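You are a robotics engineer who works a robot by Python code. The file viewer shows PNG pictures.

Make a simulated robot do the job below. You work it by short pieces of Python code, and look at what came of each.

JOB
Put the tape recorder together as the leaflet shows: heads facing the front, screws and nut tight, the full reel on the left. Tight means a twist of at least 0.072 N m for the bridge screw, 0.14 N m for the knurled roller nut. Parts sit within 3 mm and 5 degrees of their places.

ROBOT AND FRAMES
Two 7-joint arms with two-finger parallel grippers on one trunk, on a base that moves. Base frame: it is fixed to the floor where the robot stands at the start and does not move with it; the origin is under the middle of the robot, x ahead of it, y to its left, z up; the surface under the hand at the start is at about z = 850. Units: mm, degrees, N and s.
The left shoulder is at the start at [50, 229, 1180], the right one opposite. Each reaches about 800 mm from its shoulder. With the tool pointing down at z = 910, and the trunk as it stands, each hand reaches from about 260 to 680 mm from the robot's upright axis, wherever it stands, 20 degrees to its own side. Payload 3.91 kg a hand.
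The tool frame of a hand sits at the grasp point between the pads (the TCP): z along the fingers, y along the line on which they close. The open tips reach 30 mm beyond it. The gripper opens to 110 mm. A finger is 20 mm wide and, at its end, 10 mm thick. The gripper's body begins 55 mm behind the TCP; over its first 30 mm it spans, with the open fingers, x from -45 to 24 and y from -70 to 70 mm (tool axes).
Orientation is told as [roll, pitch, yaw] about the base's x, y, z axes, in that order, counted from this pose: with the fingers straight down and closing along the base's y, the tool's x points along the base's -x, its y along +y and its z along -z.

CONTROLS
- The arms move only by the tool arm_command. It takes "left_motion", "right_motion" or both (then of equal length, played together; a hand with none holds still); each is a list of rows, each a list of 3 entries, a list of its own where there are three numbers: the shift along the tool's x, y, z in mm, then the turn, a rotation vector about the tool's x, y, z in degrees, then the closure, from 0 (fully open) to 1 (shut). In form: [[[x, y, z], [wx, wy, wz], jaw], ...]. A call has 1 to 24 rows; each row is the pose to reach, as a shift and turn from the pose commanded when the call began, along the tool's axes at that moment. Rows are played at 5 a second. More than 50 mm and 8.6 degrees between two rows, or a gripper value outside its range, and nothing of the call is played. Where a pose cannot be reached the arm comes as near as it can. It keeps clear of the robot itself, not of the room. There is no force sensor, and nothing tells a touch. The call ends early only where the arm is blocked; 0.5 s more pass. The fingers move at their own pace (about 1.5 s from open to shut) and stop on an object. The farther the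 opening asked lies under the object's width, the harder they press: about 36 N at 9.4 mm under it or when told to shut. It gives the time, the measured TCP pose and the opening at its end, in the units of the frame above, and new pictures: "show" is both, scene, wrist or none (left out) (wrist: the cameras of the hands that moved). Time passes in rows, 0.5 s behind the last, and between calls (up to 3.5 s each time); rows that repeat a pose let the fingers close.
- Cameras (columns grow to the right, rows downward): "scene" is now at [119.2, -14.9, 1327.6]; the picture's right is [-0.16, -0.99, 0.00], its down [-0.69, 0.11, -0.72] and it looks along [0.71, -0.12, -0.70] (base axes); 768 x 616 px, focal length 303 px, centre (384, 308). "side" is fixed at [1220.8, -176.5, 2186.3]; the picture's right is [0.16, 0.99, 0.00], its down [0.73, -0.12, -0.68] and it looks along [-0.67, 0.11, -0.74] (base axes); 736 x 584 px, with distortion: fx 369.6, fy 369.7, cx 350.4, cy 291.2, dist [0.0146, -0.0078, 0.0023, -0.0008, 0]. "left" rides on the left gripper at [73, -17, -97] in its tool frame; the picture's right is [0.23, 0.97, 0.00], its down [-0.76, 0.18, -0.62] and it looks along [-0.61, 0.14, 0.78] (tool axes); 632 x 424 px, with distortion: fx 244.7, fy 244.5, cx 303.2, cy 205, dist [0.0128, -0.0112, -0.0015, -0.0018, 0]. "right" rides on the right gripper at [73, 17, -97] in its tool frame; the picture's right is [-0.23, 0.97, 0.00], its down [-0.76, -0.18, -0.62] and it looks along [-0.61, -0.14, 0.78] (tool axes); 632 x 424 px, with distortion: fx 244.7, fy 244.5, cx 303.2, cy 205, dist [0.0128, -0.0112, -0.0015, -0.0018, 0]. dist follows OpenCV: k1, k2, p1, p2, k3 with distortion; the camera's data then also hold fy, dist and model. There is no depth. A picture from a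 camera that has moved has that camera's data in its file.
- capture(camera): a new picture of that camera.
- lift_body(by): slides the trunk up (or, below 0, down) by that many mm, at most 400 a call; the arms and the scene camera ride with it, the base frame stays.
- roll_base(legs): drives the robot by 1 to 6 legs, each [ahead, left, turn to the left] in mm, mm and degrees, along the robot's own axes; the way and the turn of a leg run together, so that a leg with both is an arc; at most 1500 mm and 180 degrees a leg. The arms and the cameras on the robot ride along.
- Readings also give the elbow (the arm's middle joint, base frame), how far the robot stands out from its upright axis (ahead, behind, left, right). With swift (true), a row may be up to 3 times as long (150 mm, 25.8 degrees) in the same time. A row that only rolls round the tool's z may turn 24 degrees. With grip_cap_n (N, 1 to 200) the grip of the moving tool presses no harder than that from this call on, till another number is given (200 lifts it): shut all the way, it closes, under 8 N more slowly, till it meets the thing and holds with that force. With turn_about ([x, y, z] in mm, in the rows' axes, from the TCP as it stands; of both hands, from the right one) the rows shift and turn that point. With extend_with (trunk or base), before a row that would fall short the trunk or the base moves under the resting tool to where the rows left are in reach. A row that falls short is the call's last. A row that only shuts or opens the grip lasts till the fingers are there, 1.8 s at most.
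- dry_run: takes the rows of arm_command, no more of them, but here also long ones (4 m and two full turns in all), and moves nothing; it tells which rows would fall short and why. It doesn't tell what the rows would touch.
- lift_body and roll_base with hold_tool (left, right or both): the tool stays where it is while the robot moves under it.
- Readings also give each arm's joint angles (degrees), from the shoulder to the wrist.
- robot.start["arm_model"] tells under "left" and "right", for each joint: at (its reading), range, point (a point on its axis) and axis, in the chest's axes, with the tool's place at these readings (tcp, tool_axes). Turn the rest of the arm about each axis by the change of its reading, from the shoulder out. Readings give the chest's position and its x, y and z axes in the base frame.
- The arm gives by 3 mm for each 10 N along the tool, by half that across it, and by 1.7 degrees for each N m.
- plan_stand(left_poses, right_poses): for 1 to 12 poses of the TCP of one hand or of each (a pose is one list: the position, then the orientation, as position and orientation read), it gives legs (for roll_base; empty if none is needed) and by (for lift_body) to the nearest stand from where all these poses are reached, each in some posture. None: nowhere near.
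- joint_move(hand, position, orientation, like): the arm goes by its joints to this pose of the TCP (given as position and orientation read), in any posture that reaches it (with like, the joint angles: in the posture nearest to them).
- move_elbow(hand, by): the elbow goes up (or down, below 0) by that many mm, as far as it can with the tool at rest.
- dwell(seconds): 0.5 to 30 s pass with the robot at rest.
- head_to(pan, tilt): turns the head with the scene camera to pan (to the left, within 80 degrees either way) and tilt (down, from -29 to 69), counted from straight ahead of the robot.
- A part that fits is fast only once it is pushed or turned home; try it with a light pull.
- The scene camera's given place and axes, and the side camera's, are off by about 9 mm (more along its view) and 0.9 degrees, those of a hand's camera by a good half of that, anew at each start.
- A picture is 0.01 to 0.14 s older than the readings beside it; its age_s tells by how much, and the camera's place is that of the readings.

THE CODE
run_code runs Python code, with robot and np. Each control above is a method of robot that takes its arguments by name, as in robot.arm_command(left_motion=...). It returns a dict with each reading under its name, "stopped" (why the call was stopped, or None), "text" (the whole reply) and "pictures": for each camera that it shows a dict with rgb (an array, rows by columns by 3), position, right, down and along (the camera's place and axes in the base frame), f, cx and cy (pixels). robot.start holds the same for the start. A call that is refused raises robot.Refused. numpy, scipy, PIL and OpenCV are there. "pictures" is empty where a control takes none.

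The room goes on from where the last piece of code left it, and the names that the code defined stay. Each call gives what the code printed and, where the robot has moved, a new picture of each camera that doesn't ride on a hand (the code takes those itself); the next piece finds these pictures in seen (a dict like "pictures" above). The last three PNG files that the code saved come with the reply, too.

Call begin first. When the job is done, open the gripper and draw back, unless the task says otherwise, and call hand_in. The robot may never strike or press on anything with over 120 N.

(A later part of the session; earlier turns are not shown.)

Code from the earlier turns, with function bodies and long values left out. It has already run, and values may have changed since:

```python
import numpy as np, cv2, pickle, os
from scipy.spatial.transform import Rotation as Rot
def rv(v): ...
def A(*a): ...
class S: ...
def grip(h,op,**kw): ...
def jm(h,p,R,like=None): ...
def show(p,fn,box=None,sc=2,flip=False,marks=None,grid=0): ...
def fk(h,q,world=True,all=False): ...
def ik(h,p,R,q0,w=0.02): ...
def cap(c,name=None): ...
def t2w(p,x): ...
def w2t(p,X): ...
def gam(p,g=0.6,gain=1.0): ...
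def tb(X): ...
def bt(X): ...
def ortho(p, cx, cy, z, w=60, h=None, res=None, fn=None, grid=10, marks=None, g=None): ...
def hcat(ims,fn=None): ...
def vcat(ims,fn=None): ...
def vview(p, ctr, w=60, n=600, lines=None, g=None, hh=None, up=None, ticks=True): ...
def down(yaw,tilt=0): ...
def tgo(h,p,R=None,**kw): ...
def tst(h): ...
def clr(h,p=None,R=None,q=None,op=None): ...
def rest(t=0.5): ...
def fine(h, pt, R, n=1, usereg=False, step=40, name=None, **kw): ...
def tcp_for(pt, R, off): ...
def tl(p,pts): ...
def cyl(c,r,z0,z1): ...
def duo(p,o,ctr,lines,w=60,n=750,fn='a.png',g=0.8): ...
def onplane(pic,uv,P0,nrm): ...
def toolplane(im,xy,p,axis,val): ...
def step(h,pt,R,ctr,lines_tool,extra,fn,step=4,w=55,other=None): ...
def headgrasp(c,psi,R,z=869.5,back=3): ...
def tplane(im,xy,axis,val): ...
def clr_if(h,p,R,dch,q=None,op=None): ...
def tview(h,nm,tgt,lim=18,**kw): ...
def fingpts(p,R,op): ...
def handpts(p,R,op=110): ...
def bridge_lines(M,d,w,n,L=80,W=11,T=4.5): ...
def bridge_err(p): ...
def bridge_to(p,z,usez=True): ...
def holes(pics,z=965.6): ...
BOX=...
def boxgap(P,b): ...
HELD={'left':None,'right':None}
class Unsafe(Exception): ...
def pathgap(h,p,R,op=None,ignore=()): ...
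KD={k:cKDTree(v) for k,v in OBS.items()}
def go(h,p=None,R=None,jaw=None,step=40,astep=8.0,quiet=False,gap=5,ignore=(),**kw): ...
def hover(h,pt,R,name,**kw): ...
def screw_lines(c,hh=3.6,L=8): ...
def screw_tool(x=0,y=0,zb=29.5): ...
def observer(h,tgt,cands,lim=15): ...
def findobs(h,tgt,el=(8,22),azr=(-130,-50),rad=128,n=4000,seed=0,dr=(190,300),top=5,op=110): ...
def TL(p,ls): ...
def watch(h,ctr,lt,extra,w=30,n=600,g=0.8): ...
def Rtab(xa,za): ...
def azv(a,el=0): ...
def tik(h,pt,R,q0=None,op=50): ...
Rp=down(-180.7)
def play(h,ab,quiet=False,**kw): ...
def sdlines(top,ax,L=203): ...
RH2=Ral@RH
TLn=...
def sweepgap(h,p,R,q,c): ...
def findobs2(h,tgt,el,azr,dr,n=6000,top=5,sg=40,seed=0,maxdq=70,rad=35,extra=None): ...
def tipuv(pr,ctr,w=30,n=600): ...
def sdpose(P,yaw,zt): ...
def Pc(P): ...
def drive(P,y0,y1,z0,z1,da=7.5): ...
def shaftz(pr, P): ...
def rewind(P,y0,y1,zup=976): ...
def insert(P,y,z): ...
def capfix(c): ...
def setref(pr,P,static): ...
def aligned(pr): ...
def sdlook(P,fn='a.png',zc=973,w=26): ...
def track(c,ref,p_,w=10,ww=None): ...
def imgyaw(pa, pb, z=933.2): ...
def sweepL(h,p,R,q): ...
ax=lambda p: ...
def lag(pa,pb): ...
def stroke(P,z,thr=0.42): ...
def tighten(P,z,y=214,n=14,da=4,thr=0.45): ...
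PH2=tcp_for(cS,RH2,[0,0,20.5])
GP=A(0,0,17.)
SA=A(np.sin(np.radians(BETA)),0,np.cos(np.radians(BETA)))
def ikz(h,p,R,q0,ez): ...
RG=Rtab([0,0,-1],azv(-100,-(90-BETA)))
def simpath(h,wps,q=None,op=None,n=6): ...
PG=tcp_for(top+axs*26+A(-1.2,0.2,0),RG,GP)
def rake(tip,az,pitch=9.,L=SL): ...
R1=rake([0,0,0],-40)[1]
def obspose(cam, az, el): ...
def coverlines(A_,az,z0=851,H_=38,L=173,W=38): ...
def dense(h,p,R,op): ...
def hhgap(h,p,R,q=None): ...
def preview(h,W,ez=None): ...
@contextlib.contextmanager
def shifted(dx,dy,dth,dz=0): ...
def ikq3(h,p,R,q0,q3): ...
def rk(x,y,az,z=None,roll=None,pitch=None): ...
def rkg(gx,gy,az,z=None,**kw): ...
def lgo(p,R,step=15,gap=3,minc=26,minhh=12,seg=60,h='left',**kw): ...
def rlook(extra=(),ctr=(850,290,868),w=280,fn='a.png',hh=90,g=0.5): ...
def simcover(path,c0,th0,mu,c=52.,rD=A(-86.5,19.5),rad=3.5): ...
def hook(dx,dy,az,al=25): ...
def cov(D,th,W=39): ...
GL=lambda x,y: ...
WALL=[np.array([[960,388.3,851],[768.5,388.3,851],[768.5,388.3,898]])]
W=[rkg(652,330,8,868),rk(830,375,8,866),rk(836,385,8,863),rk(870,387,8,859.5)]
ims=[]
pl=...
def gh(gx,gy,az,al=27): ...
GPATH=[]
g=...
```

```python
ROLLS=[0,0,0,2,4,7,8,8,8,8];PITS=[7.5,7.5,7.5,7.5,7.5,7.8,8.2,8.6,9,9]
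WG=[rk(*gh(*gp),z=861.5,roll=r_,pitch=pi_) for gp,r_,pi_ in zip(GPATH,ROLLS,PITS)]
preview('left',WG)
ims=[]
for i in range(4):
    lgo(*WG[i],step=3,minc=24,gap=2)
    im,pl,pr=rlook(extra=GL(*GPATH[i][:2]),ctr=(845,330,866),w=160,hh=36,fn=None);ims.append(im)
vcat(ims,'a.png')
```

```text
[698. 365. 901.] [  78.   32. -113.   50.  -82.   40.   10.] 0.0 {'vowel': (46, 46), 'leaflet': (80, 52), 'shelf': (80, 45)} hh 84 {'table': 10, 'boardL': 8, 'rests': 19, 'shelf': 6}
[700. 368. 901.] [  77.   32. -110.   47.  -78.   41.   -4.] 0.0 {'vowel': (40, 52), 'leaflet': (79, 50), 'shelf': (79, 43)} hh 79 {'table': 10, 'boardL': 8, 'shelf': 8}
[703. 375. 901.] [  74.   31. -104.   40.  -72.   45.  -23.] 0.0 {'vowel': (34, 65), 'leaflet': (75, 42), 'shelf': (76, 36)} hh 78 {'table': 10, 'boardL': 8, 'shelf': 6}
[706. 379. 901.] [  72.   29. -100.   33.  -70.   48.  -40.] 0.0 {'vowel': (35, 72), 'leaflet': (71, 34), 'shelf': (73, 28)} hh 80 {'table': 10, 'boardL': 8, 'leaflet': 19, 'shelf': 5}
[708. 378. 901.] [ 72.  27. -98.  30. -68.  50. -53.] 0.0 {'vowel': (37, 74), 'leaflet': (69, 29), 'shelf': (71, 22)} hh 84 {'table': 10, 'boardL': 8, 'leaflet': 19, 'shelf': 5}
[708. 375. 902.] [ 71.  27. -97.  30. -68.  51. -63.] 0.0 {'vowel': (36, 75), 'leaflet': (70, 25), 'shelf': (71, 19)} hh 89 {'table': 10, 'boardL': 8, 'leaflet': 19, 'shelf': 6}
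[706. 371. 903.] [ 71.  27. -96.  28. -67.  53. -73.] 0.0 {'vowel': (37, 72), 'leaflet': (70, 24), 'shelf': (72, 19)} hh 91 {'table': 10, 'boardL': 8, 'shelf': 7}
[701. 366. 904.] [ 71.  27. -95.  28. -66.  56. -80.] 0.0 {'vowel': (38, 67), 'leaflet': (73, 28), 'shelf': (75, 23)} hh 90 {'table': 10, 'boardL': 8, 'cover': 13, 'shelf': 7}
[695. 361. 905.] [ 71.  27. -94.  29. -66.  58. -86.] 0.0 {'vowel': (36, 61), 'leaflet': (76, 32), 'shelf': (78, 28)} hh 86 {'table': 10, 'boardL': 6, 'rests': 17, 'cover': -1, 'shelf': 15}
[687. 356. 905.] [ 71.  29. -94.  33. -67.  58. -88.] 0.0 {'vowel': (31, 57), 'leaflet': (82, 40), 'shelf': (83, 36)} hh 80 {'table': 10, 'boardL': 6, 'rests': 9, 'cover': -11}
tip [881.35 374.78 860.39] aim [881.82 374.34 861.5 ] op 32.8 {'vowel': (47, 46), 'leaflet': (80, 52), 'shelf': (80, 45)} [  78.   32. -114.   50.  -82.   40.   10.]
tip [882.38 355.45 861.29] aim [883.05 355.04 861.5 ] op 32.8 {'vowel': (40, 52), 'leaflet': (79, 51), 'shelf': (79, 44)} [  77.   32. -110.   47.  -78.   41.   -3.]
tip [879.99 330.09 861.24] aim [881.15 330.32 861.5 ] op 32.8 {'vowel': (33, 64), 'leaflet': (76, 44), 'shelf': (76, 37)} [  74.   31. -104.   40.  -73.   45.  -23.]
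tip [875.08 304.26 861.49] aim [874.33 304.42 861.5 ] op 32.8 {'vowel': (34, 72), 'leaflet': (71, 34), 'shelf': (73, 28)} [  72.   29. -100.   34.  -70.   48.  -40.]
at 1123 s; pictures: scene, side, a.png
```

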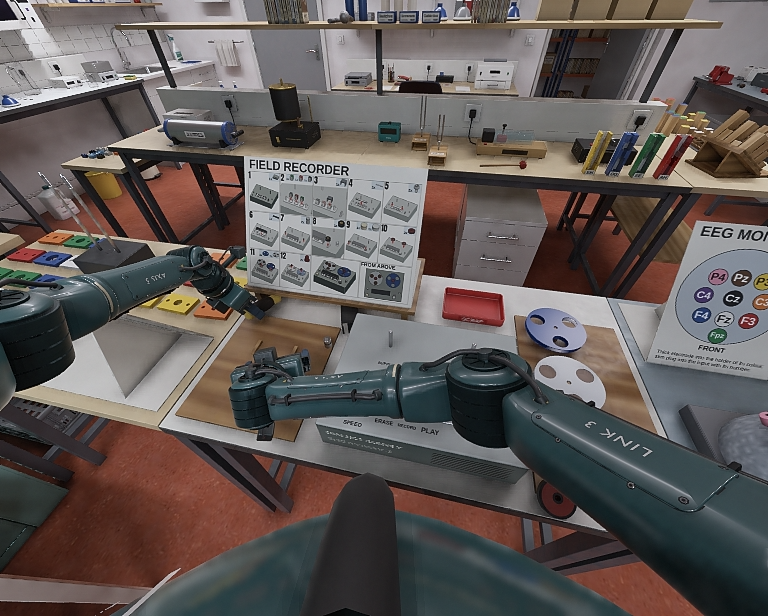

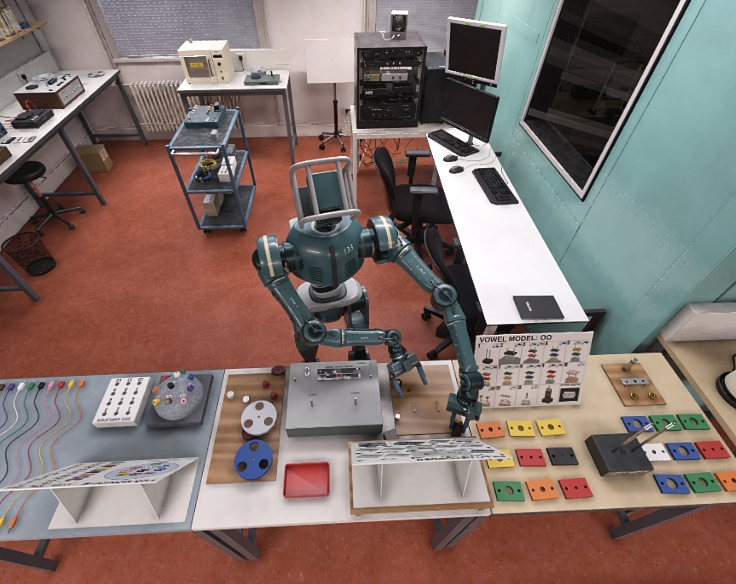

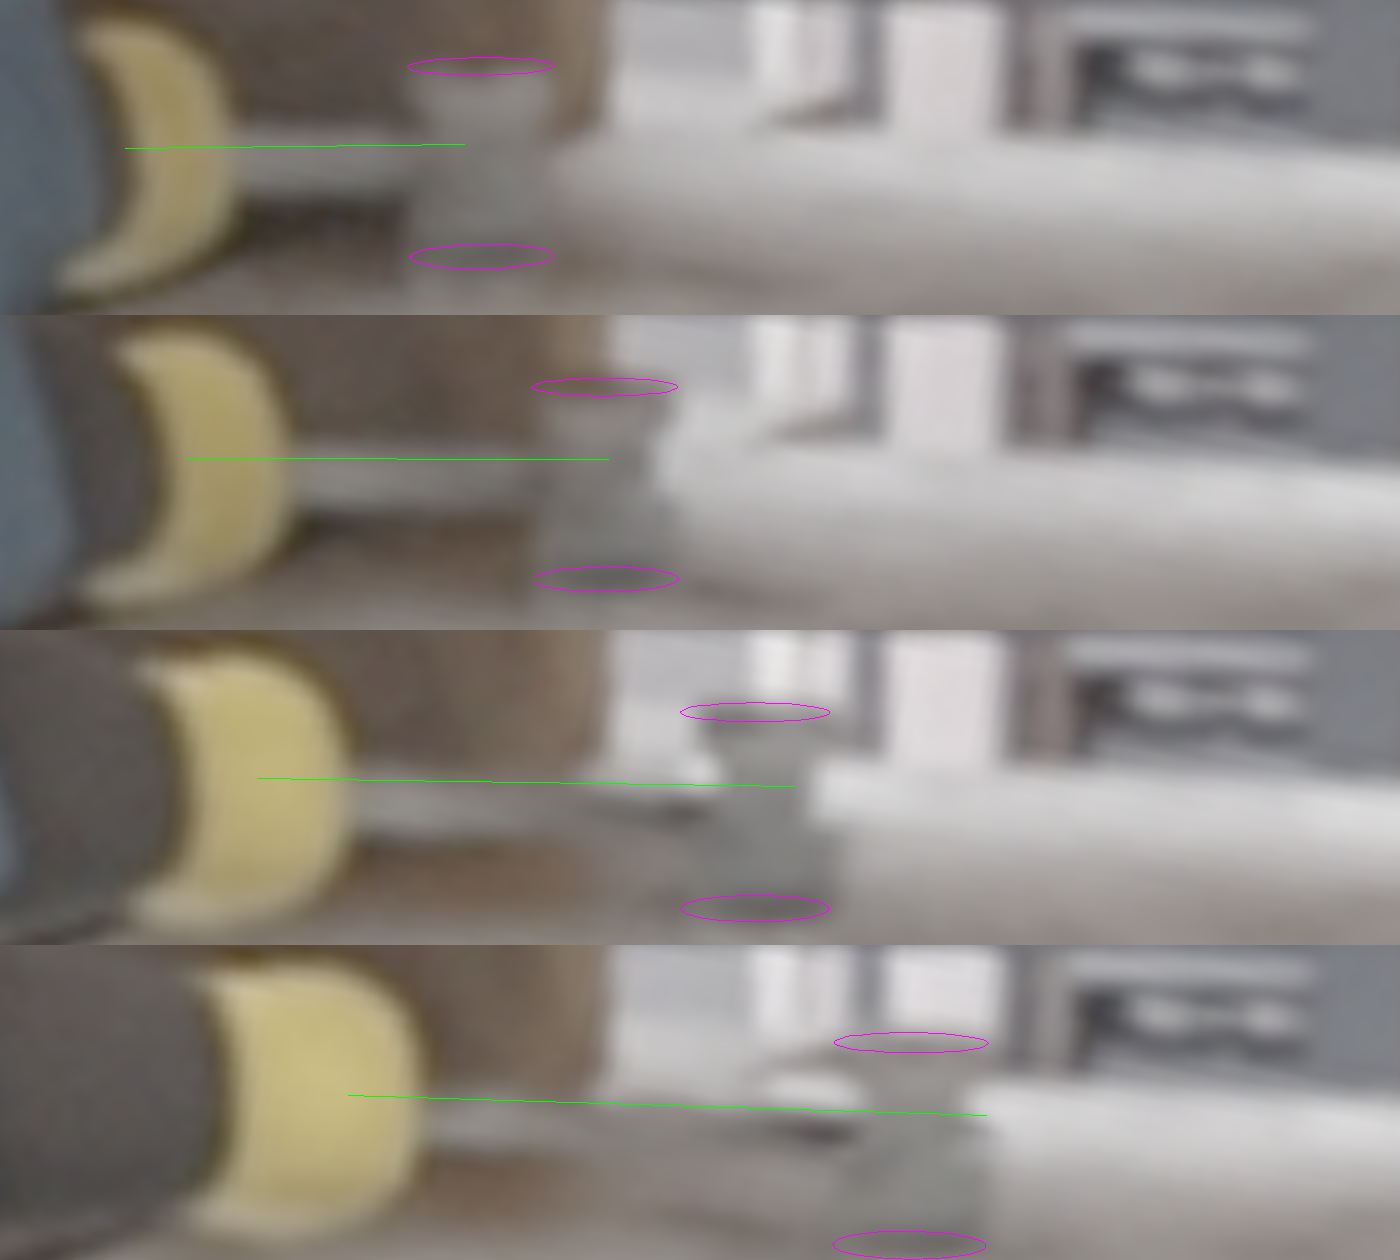

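```python
ims=[]
for i in range(4,7):
    lgo(*WG[i],step=3,minc=24,gap=2,ignore=('cover',))
    im,pl,pr=rlook(extra=GL(*GPATH[i][:2]),ctr=(815,265,866),w=160,hh=44,fn=None);ims.append(im)
vcat(ims,'a.png')
```

```text
tip [862.27 277.53 861.51] aim [862.43 278.76 861.5 ] op 32.8 {'vowel': (36, 74), 'leaflet': (70, 28), 'shelf': (71, 22)} [ 72.  28. -98.  31. -69.  50. -52.]
tip [846.05 253.73 861.35] aim [845.44 253.68 861.5 ] op 32.8 {'vowel': (36, 76), 'leaflet': (70, 25), 'shelf': (71, 19)} [ 71.  28. -97.  30. -68.  51. -63.]
tip [825.16 231.57 862.34] aim [825.13 231.86 861.5 ] op 32.8 {'vowel': (37, 72), 'leaflet': (71, 24), 'shelf': (73, 19)} [ 71.  27. -95.  28. -68.  54. -73.]
at 1127 s; pictures: scene, side, a.png
```

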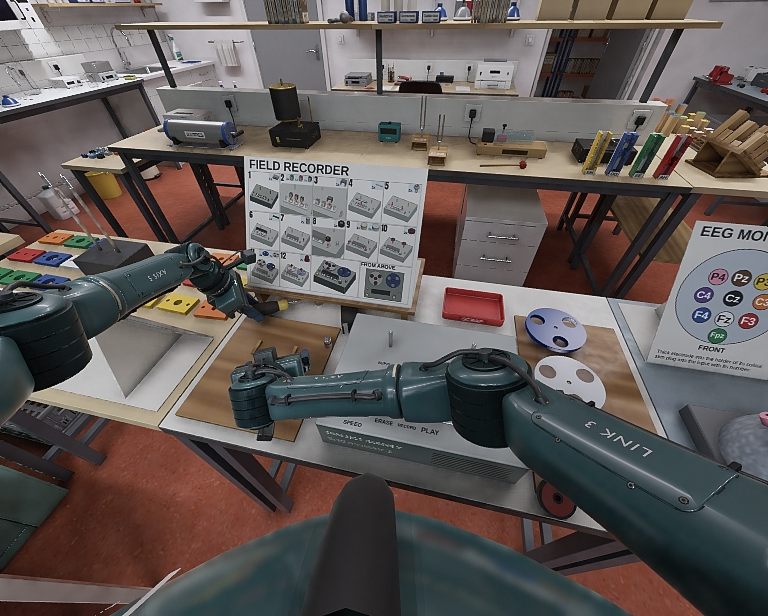

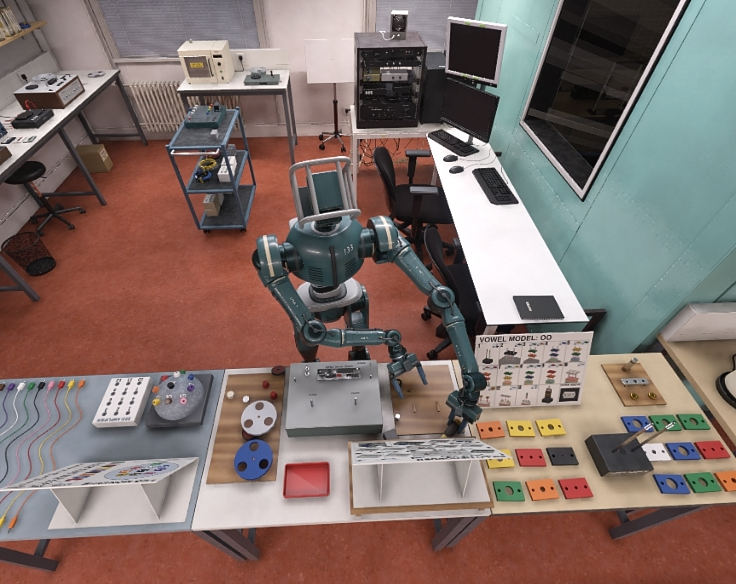

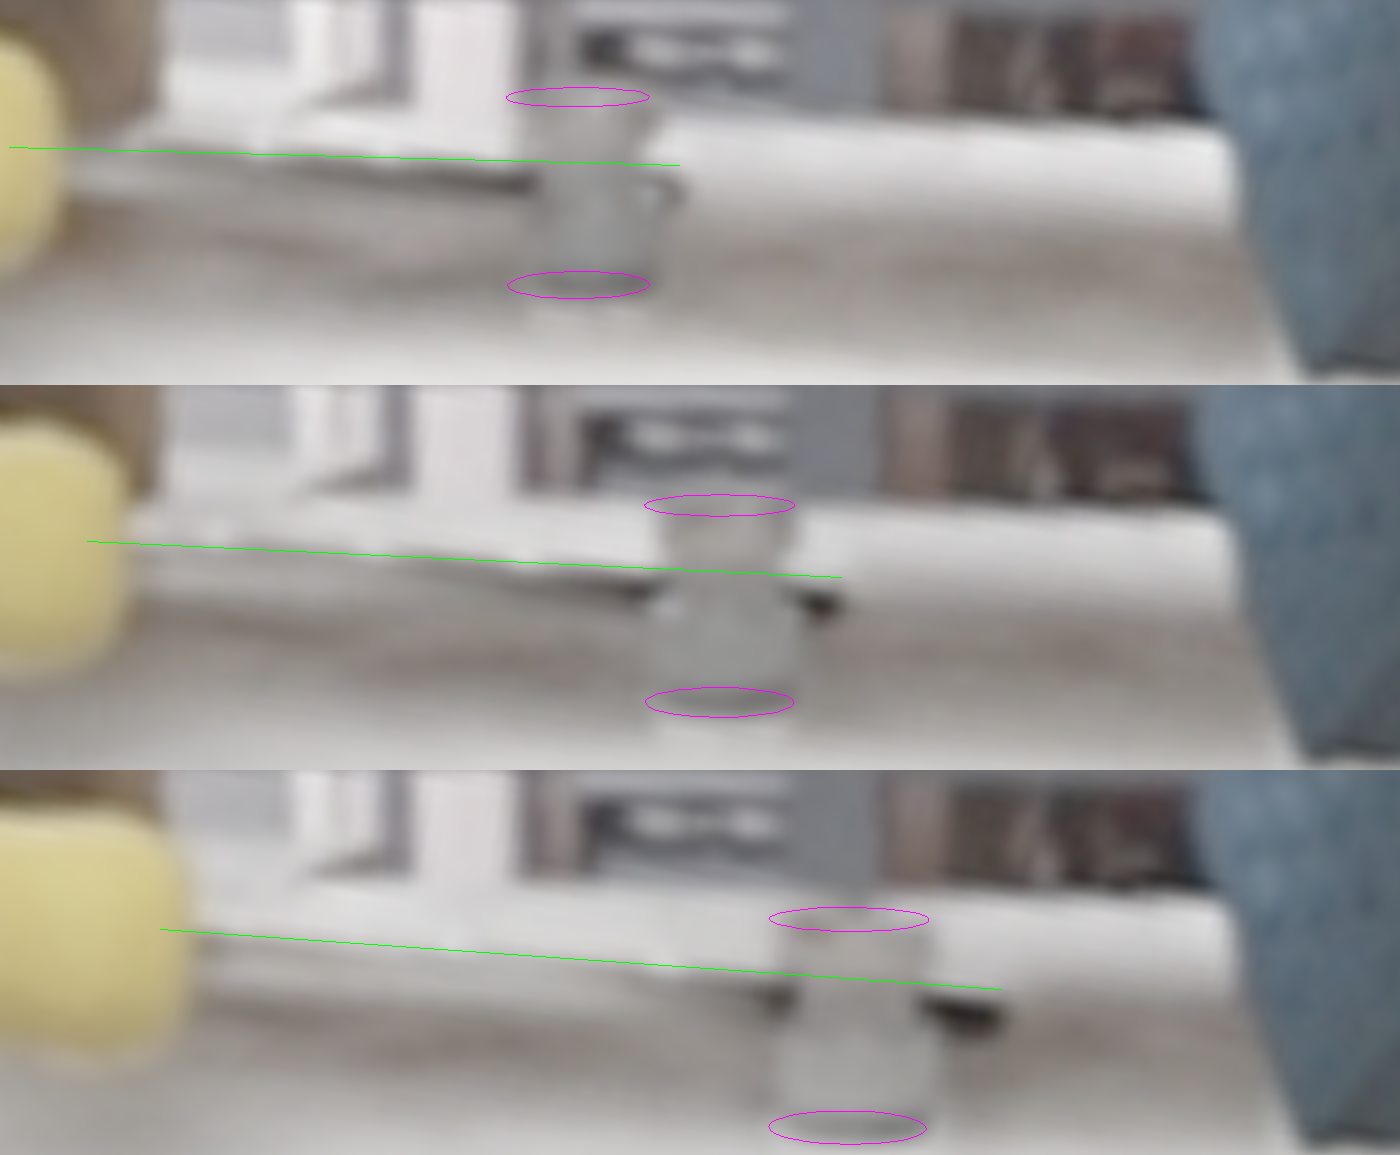

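```python
ims=[]
for i in range(7,10):
    lgo(*WG[i],step=3,minc=24,gap=2,ignore=('cover',))
    im,pl,pr=rlook(extra=GL(*GPATH[i][:2]),ctr=(760,220,866),w=140,hh=44,fn=None,g=0.6);ims.append(im)
vcat(ims,'a.png');s=cap('scene');show(s,'b.png',box=(220,260,400,380),sc=6)
```

```text
tip [802.74 213.31 862.02] aim [802.41 213.31 861.5 ] op 32.8 {'vowel': (37, 67), 'leaflet': (73, 28), 'shelf': (75, 23)} [ 71.  27. -94.  28. -67.  56. -80.]
tip [779.49 198.47 859.75] aim [779.78 198.86 861.5 ] op 32.8 {'vowel': (36, 62), 'leaflet': (77, 32), 'shelf': (78, 29)} [ 71.  27. -94.  29. -67.  58. -85.]
tip [760.59 188.99 860.84] aim [760.28 188.89 861.5 ] op 32.8 {'vowel': (31, 58), 'leaflet': (82, 41), 'shelf': (83, 36)} [ 71.  29. -94.  33. -68.  58. -87.]
at 1132 s; pictures: scene, side, a.png, b.png
```

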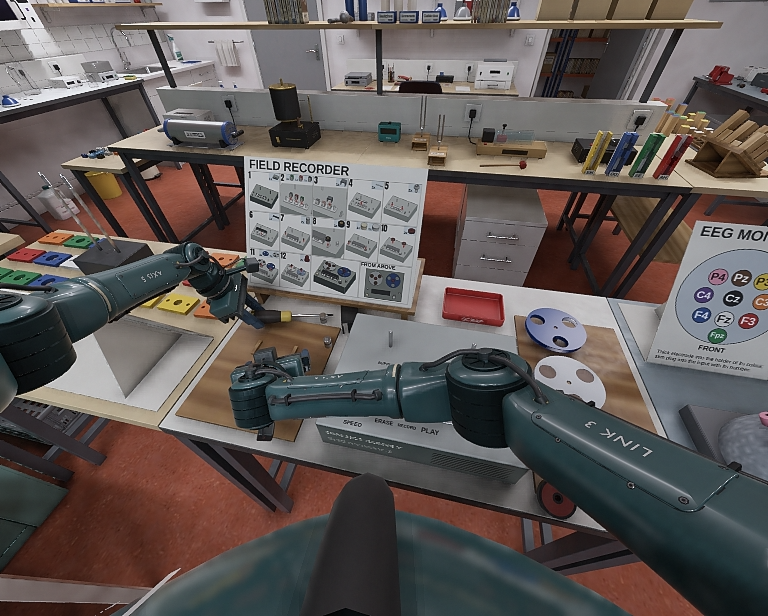

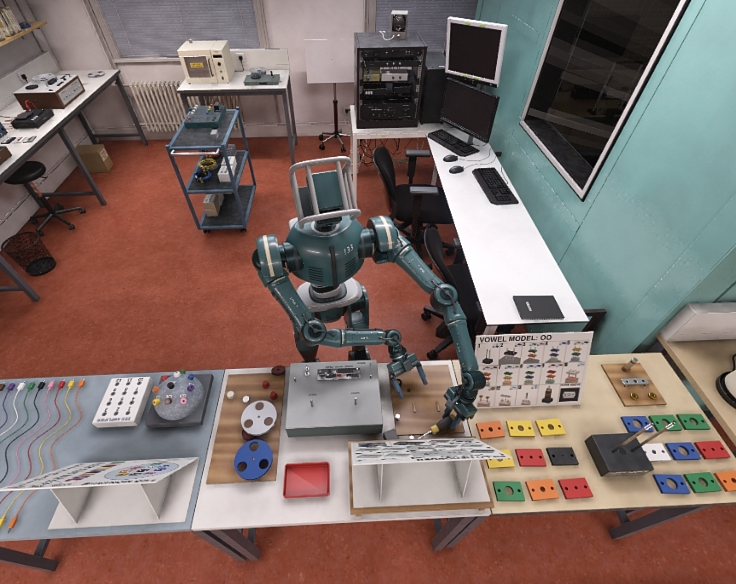

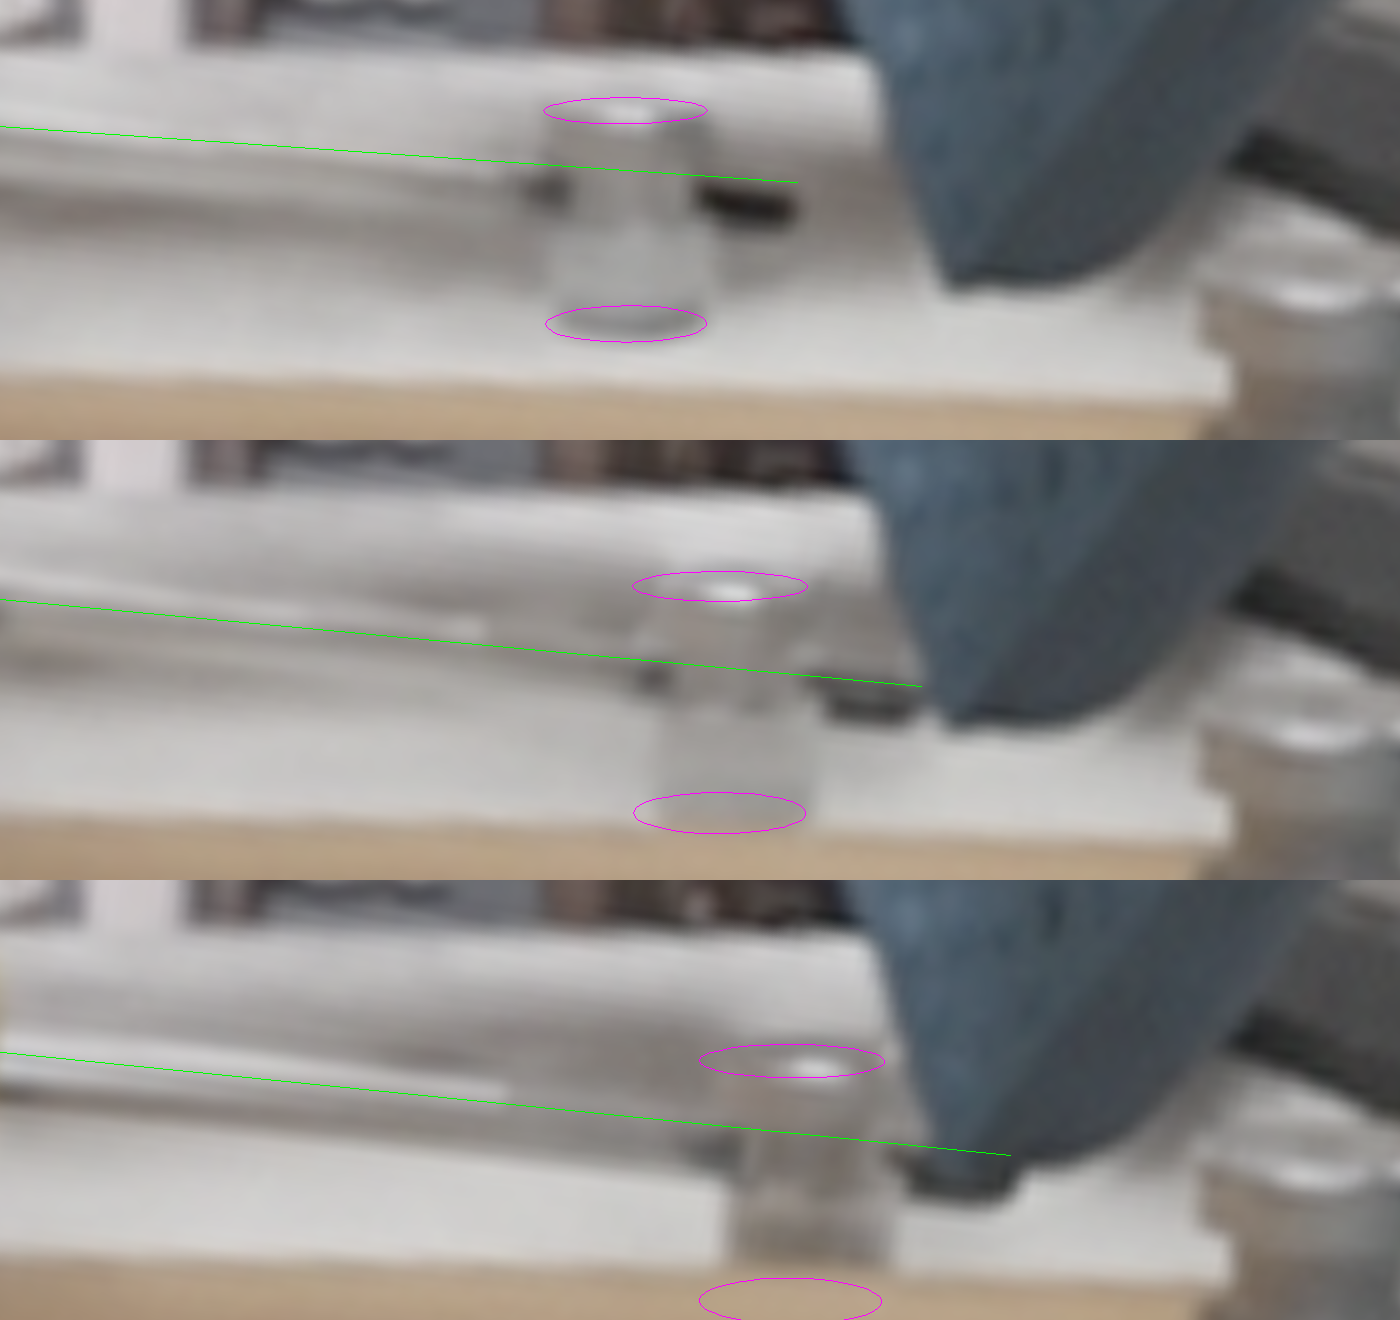

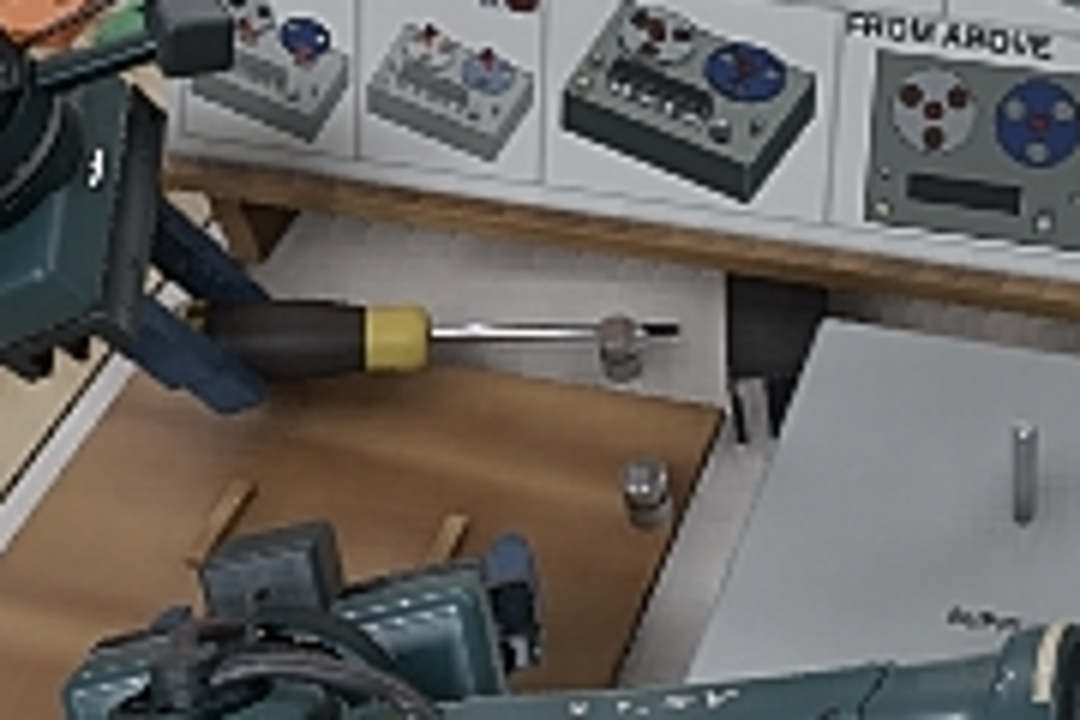

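```python
t=gh(742.5,210.5,-67)
lgo(*rk(*t,z=861.5,roll=8,pitch=9),step=3,minc=24,gap=None)
lgo(*rk(t[0]-1,t[1]+2,-67,z=887,roll=8,pitch=9),step=6,minc=24,gap=2,ignore=('cover',))
lgo(*rk(t[0]-28,t[1]-5,-67,z=892,roll=8,pitch=9),step=8,minc=24,gap=2,ignore=('cover',))
BOX['guide2']=(731,750,198,217,875)
lgo(*rk(725,170,-64,z=1000,roll=5,pitch=9),step=25,minc=24,ignore=('cover',))
tst('left');print(clr('left'))
go('right',S.cp['right']+bt([0,0,80]),quiet=True,step=25)
go('right',bt([560,40,1110]),quiet=True,step=30);tst('right')
pb=bt(PH2)-RH2[:,2]*130
qb,e=ik('right',pb,RH2,[50,75,-75,105,0,55,65]);print(np.round(qb),e)
q0=np.array(S.q['right'])
for t_ in np.linspace(0,1,6):
    p_,R_,J_=fk('right',q0+(qb-q0)*t_,all=True);H=tb(handpts(p_,R_,100));print(tb(p_).round(),min(round(boxgap(H,b)) for b in BOX.values()),round(KD['leaflet'].query(H)[0].min()))
```

```text
elbow up [  80.   30. -116.   37.  -48.   55.  -89.]
left table p [ 643.24  333.15 1044.7 ] aim [ 643.78  333.57 1043.92] yaw 113.4 rp [-5.3 20.1] op 32.8 q [ 102   44 -124   71  -55   55  -66] elb [ 318.  404. 1324.]
{}
right table p [ 556.79   38.1  1110.1 ] aim [ 560.   40. 1110.] yaw 27.8 rp [  0.2 -50.9] op 99.9 q [ 73  19 -85 123  25 -93  82] elb [ 535. -310. 1192.]
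[ 47.  94. -82. 120.  16.  45.  46.] 0.007584346480611629
[ 557.   39. 1111.] 110 224
[ 595.   16. 1082.] 73 169
[ 615.  -29. 1068.] 60 143
[ 614.  -93. 1069.] 49 161
[ 588. -169. 1085.] 72 224
[ 537. -247. 1116.] 123 317
at 1142 s; pictures: scene, side
```

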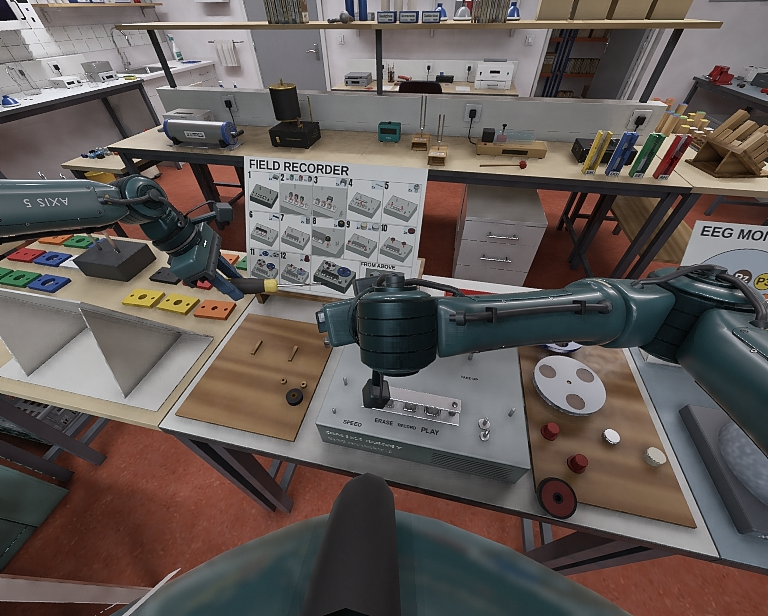

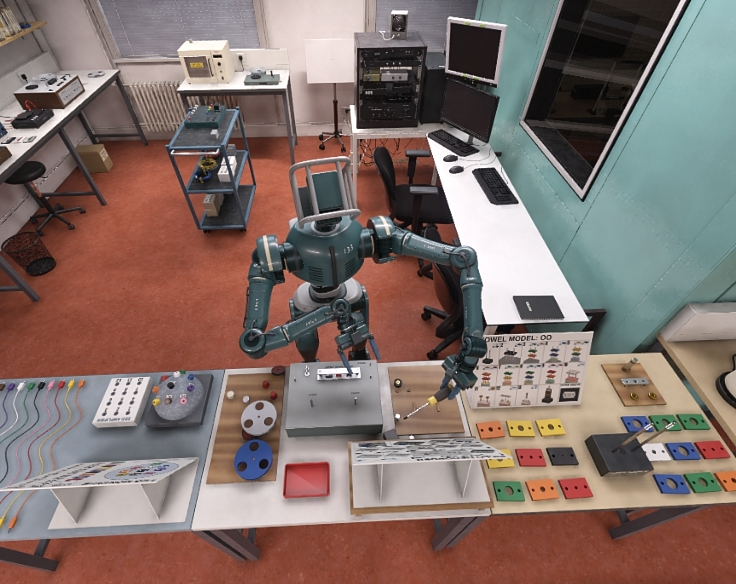

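```python
grip('right',56,quiet=True);go('right',S.cp['right']+A(0,0,35),quiet=True)
qb,e=ik('right',pb+A(0,0,35),RH2,qb);jm('right',pb+A(0,0,35),RH2,like=qb)
pr=fine('right',tb(pb),RH2,n=1);tst('right')
Rm=rv(Rot.from_matrix(R1@RG.T).as_rotvec(degrees=True)*0.4)@RG
W=[(bt([580,290,1130]),R1),(bt([560,60,1200]),Rm),(bt(PG),RG)]
simpath('left',W,op=33)
for w in W[:2]: go('left',*w,quiet=True,step=30)
pl=fine('left',PG,RG,n=1,step=25);tst('left');pr=cap('right')
Lt=sdlines(GP-SA*26,SA,205)
vview(pr,tl(pl,GP+SA*70),w=200,n=750,lines=TLn(pl,Lt),g=0.7).save('a.png')
print(w2t(pr,t2w(pl,GP+SA*(85-26))))
```

```text
right p [ 502.7 -313.  1150.8] o [ -4.5 -87.6  77.2] op 56.4 q [ 46  97 -76 123  15  44  52] cmd-p [-0.39  0.84  0.41]
 fine err [-0.53  0.06 -0.53] [-0.07 -0.16  0.05] 
 fine err [1.32 0.18 0.2 ] [-0.08 -0.12 -0.01] 
right table p [ 538.05 -247.15 1117.6 ] aim [ 537.26 -247.21 1116.21] yaw 83.7 rp [ -3.7 -87.7] op 56.4 q [ 44  94 -79 119  16  45  46] elb [ 307. -595. 1285.]
[ 580.  290. 1130.] [ 127.   51. -137.   98.  -61.   53.  -22.] err 0.0 clr 999
[ 560.   60. 1200.] [ 125.   22. -131.   86.  -14.   68.   46.] err 0.0 clr 999
[ 565.  -83. 1175.] [ 115.   13. -127.   89.   14.   45.   78.] err 0.0 clr 999
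 fine err [ 0.57  0.24 -0.67] [-0.1  -0.06  0.11] 
 fine err [0.41 0.   0.04] [-0.16 -0.13  0.07] 
left table p [ 565.7   -82.73 1174.3 ] aim [ 564.99  -83.11 1174.83] yaw -100.2 rp [  0.3 -61.1] op 32.8 q [ 107   18 -116   89   -4   44   90] elb [ 402.  294. 1362.]
[  2.83   1.51 151.5 ]
at 1157 s; pictures: scene, side, a.png
```

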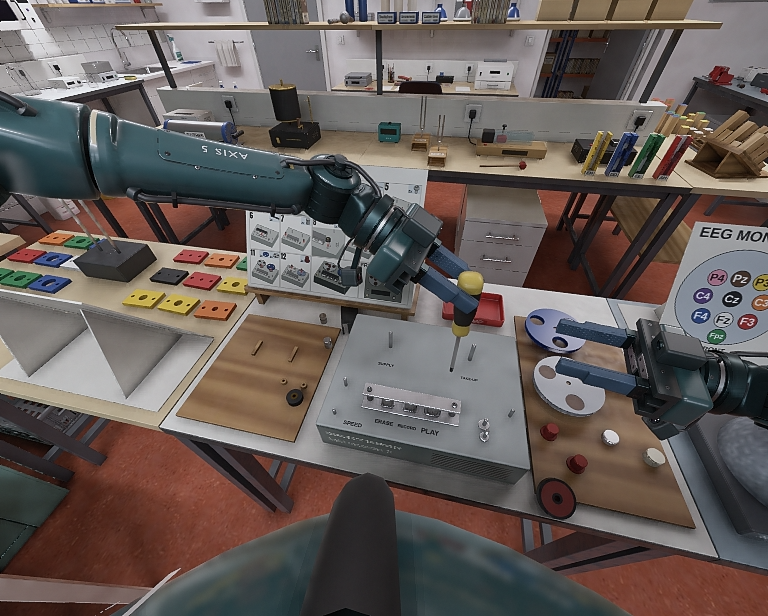

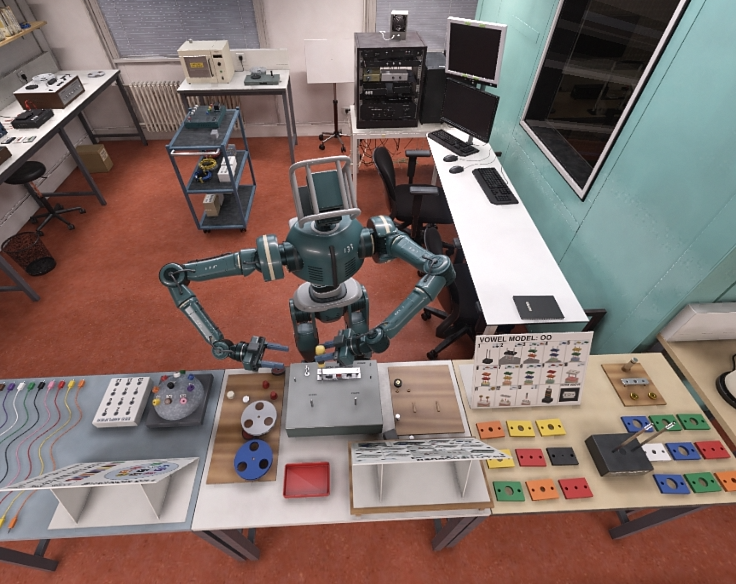

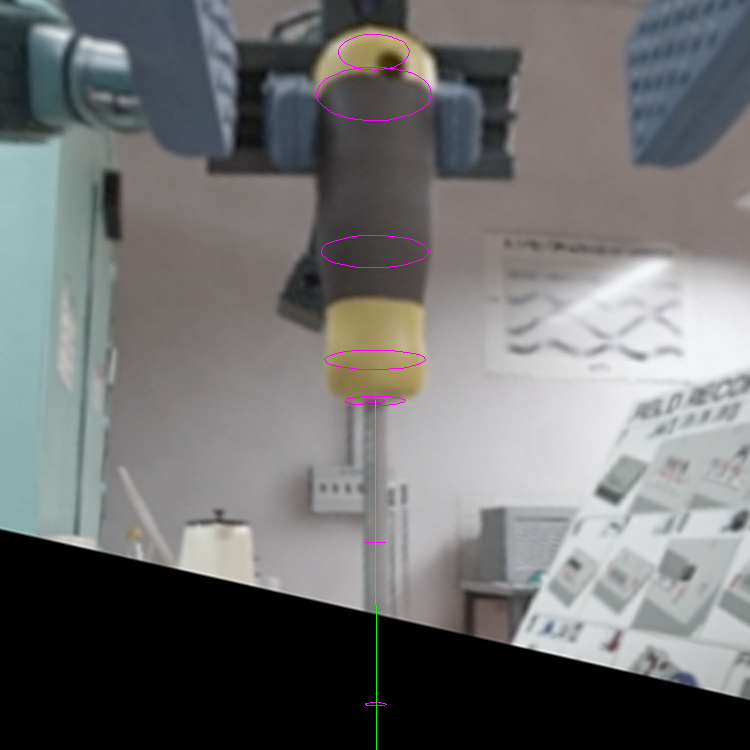

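```python
cS=tl(pl,GP+SA*(84-26))+A(0,-1.0,0);PH3=tcp_for(cS,RH2,[0,0,20.5]);print(PH3)
pr=fine('right',PH3,RH2,n=1,step=20)
grip('right',0,grip_cap_n=30);rest();pr1=cap('right')
if 24<S.op['right']<31:
    grip('left',56);rest();HELD['left']=None
    go('left',S.cp['left']-S.cR['left'][:,2]*110,quiet=True,step=30);rest()
    pr2=cap('right','ho7');print(S.op)
    hcat([show(gam(p_,0.7),'a.png',box=(200,0,450,260),sc=2) for p_ in(S.pics['sd_r'],pr1,pr2)],'a.png')
```

```text
[ 559.45 -119.1  1109.48]
 fine err [1.64 1.21 0.66] [-0.06 -0.17 -0.05] 
 fine err [-0.13 -0.36  0.55] [-0.1   0.37 -0.02] 
right p [ 540.3 -187.  1110.4] o [  7.3 -87.5  65.5] op 27.0 q [ 47  72 -76 122  14  21  48] cmd-p [-0.03 -0.8  -0.92]
left p [ 551.2 -152.5 1174.3] o [   0.3  -61.  -107.3] op 55.9 q [ 107   17 -116   89   -4   44   90] cmd-p [-0.95 -0.29  0.53]
{'left': 55.9, 'right': 27.0}
at 1165 s; pictures: scene, side, a.png
```

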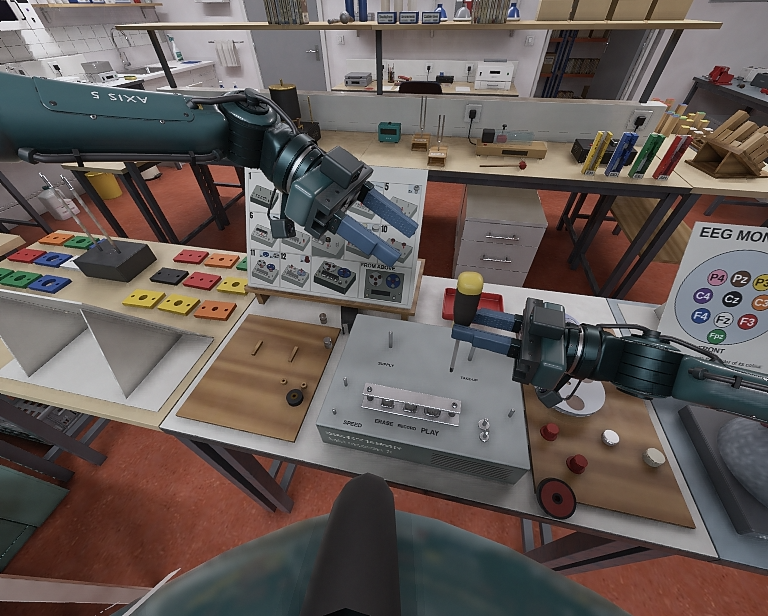

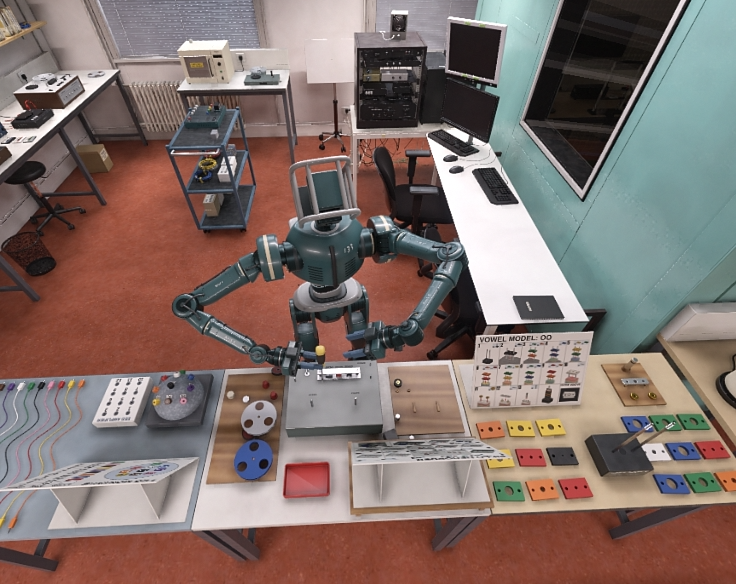

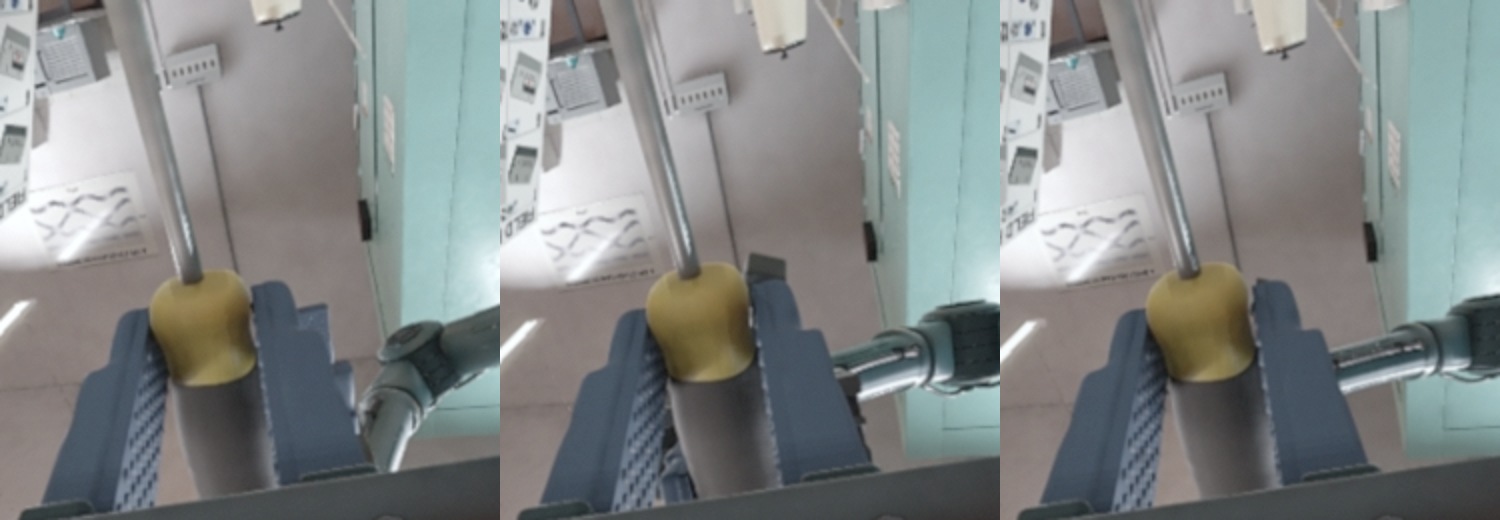

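```python
h='right'
HELD[h]=np.array([[x,0,20+0.04*x] for x in np.linspace(-85,123,12)]+[[-70,sy*16,18+sz*16] for sy in(-1,1) for sz in(-1,1)])
W=[(bt([600,-380,1090]),down(-190)),(bt([660,-455,1000]),Rp),(bt([678,-459,915]),Rp)]
simpath(h,W)
for w in W[:2]: go(h,*w,quiet=True,step=30)
p=fine(h,[678,-459.2,915],Rp,n=1,step=25)
p=fine(h,[678,-459.2,897],Rp,n=1,step=8,gap=None)
tgo(h,[678,-459.2,892],Rp,step=2,gap=None,quiet=True);rest();p1=cap(h);print(tb(p1['tp']))
hcat([show(S.pics['sd_g1'],'a.png',box=(200,0,450,260),sc=2.5),show(p1,'a.png',box=(200,0,450,260),sc=2.5)],'a.png')
```

```text
[ 600. -380. 1090.] [ 84.  81. -84. 112. -91.  90.  54.] err 0.0 clr 999
[ 660. -455. 1000.] [ 76.  77. -90.  89. -93.  76.  26.] err 0.0 clr 999
[ 678. -459.  915.] [ 68.  69. -93.  77. -93.  65.  22.] err 0.0 clr 999
 fine err [-1.99 -0.46 -1.79] [ 0.07  0.22 -0.15] 
 fine err [0.84 0.17 1.01] [ 0.05  0.18 -0.14] 
 fine err [1.23 0.49 0.32] [0.09 0.12 0.38] 
 fine err [0.05 0.32 0.06] [ 0.12  0.13 -0.17] 
[ 677.91 -458.77  893.6 ]
at 1176 s; pictures: scene, side, a.png
```

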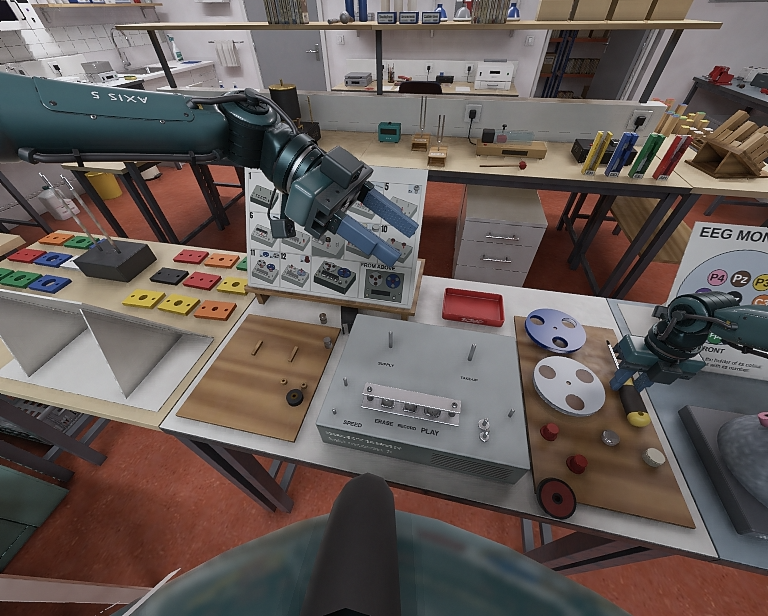

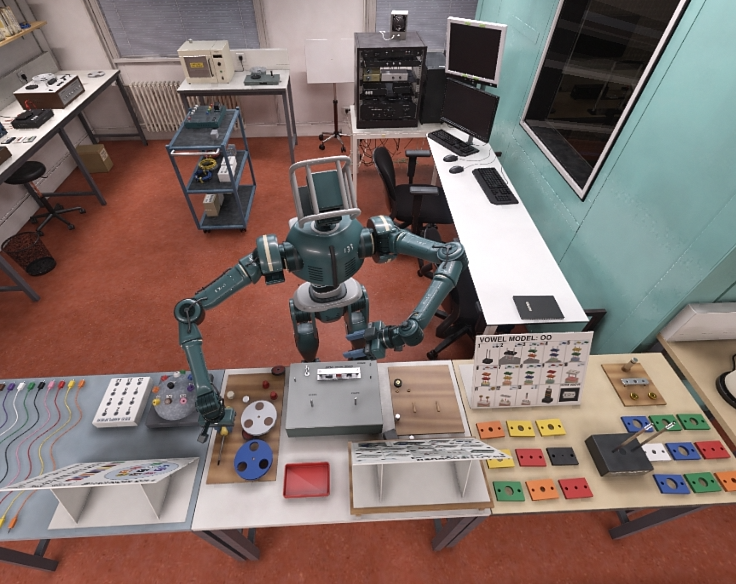

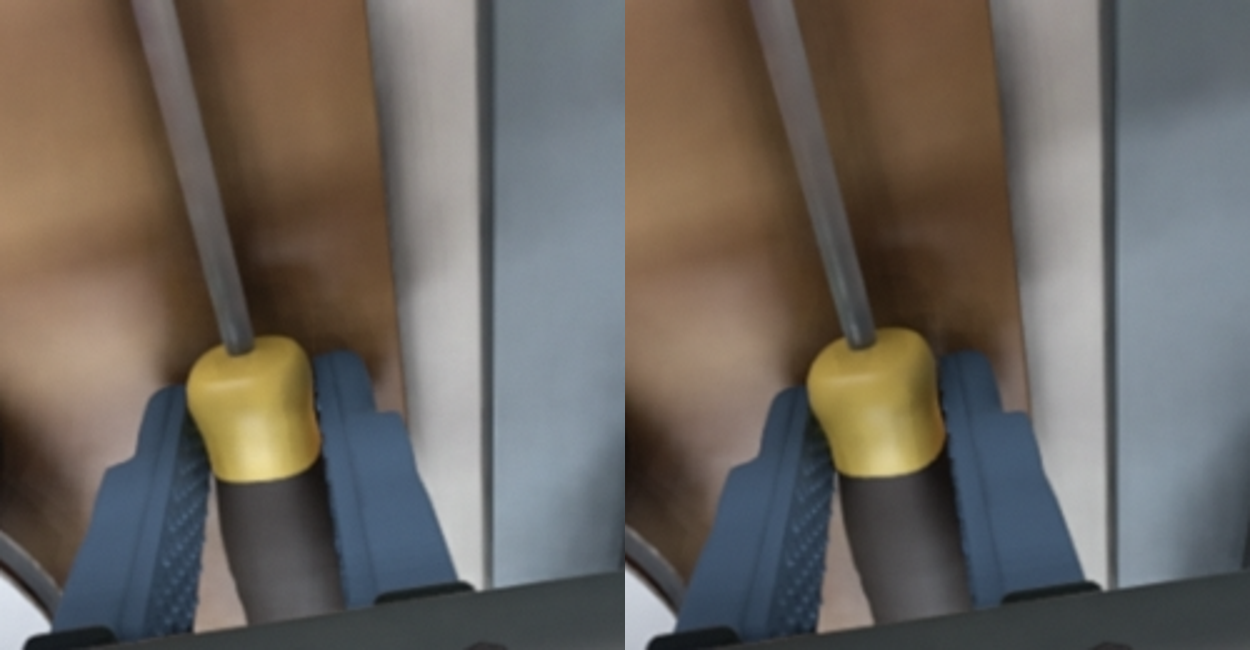

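```python
h='right'
tgo(h,[678,-459.2,893],Rp,step=2,gap=None,quiet=True)
grip(h,46,quiet=True,grip_cap_n=15);HELD[h]=None
tgo(h,[678,-459.2,950],Rp,step=15,gap=None,quiet=True);rest();p=cap(h,'sd_back')
BOX['sdriver']=(590,800,-478,-440,892)
a=hcat([ortho(q_,660,-459,872,w=100,h=180,res=0.3) for q_ in(S.pics['sd_h'],p)])
tgo(h,[600,-380,1060],down(-170),step=30,quiet=True)
h='left'
W=[(bt([570,120,1200]),down(150)),(bt([600,200,1100]),down(20)),(bt([690,185,985]),down(5,15))]
simpath(h,W)
for w in W: go(h,*w,quiet=True,step=35)
pl=fine(h,[690,185,985],down(5,15),n=0,name='cv1',jaw=0);tst(h)
show(gam(pl,0.7),'a.png',sc=2);a.save('b.png')
```

```text
[ 570.  120. 1200.] [ 124.   25. -116.   94.  -60.   79.   16.] err 0.0 clr 999
[ 600.  200. 1100.] [ 105.   34. -111.   89.  -77.   78. -122.] err 0.0 clr 999
[690. 185. 985.] [  91.   23. -115.   72.  -93.   56. -135.] err 0.0 clr 68
 fine err [-0.01 -0.76  0.96] [ 0.2   0.06 -0.19] 
left table p [690.58 183.88 986.1 ] aim [690. 185. 985.] yaw 4.8 rp [  0.2 -14.9] op 110.1 q [  90   23 -113   72  -94   58 -135] elb [ 401.  323. 1274.]
at 1191 s; pictures: scene, side, a.png, b.png
```

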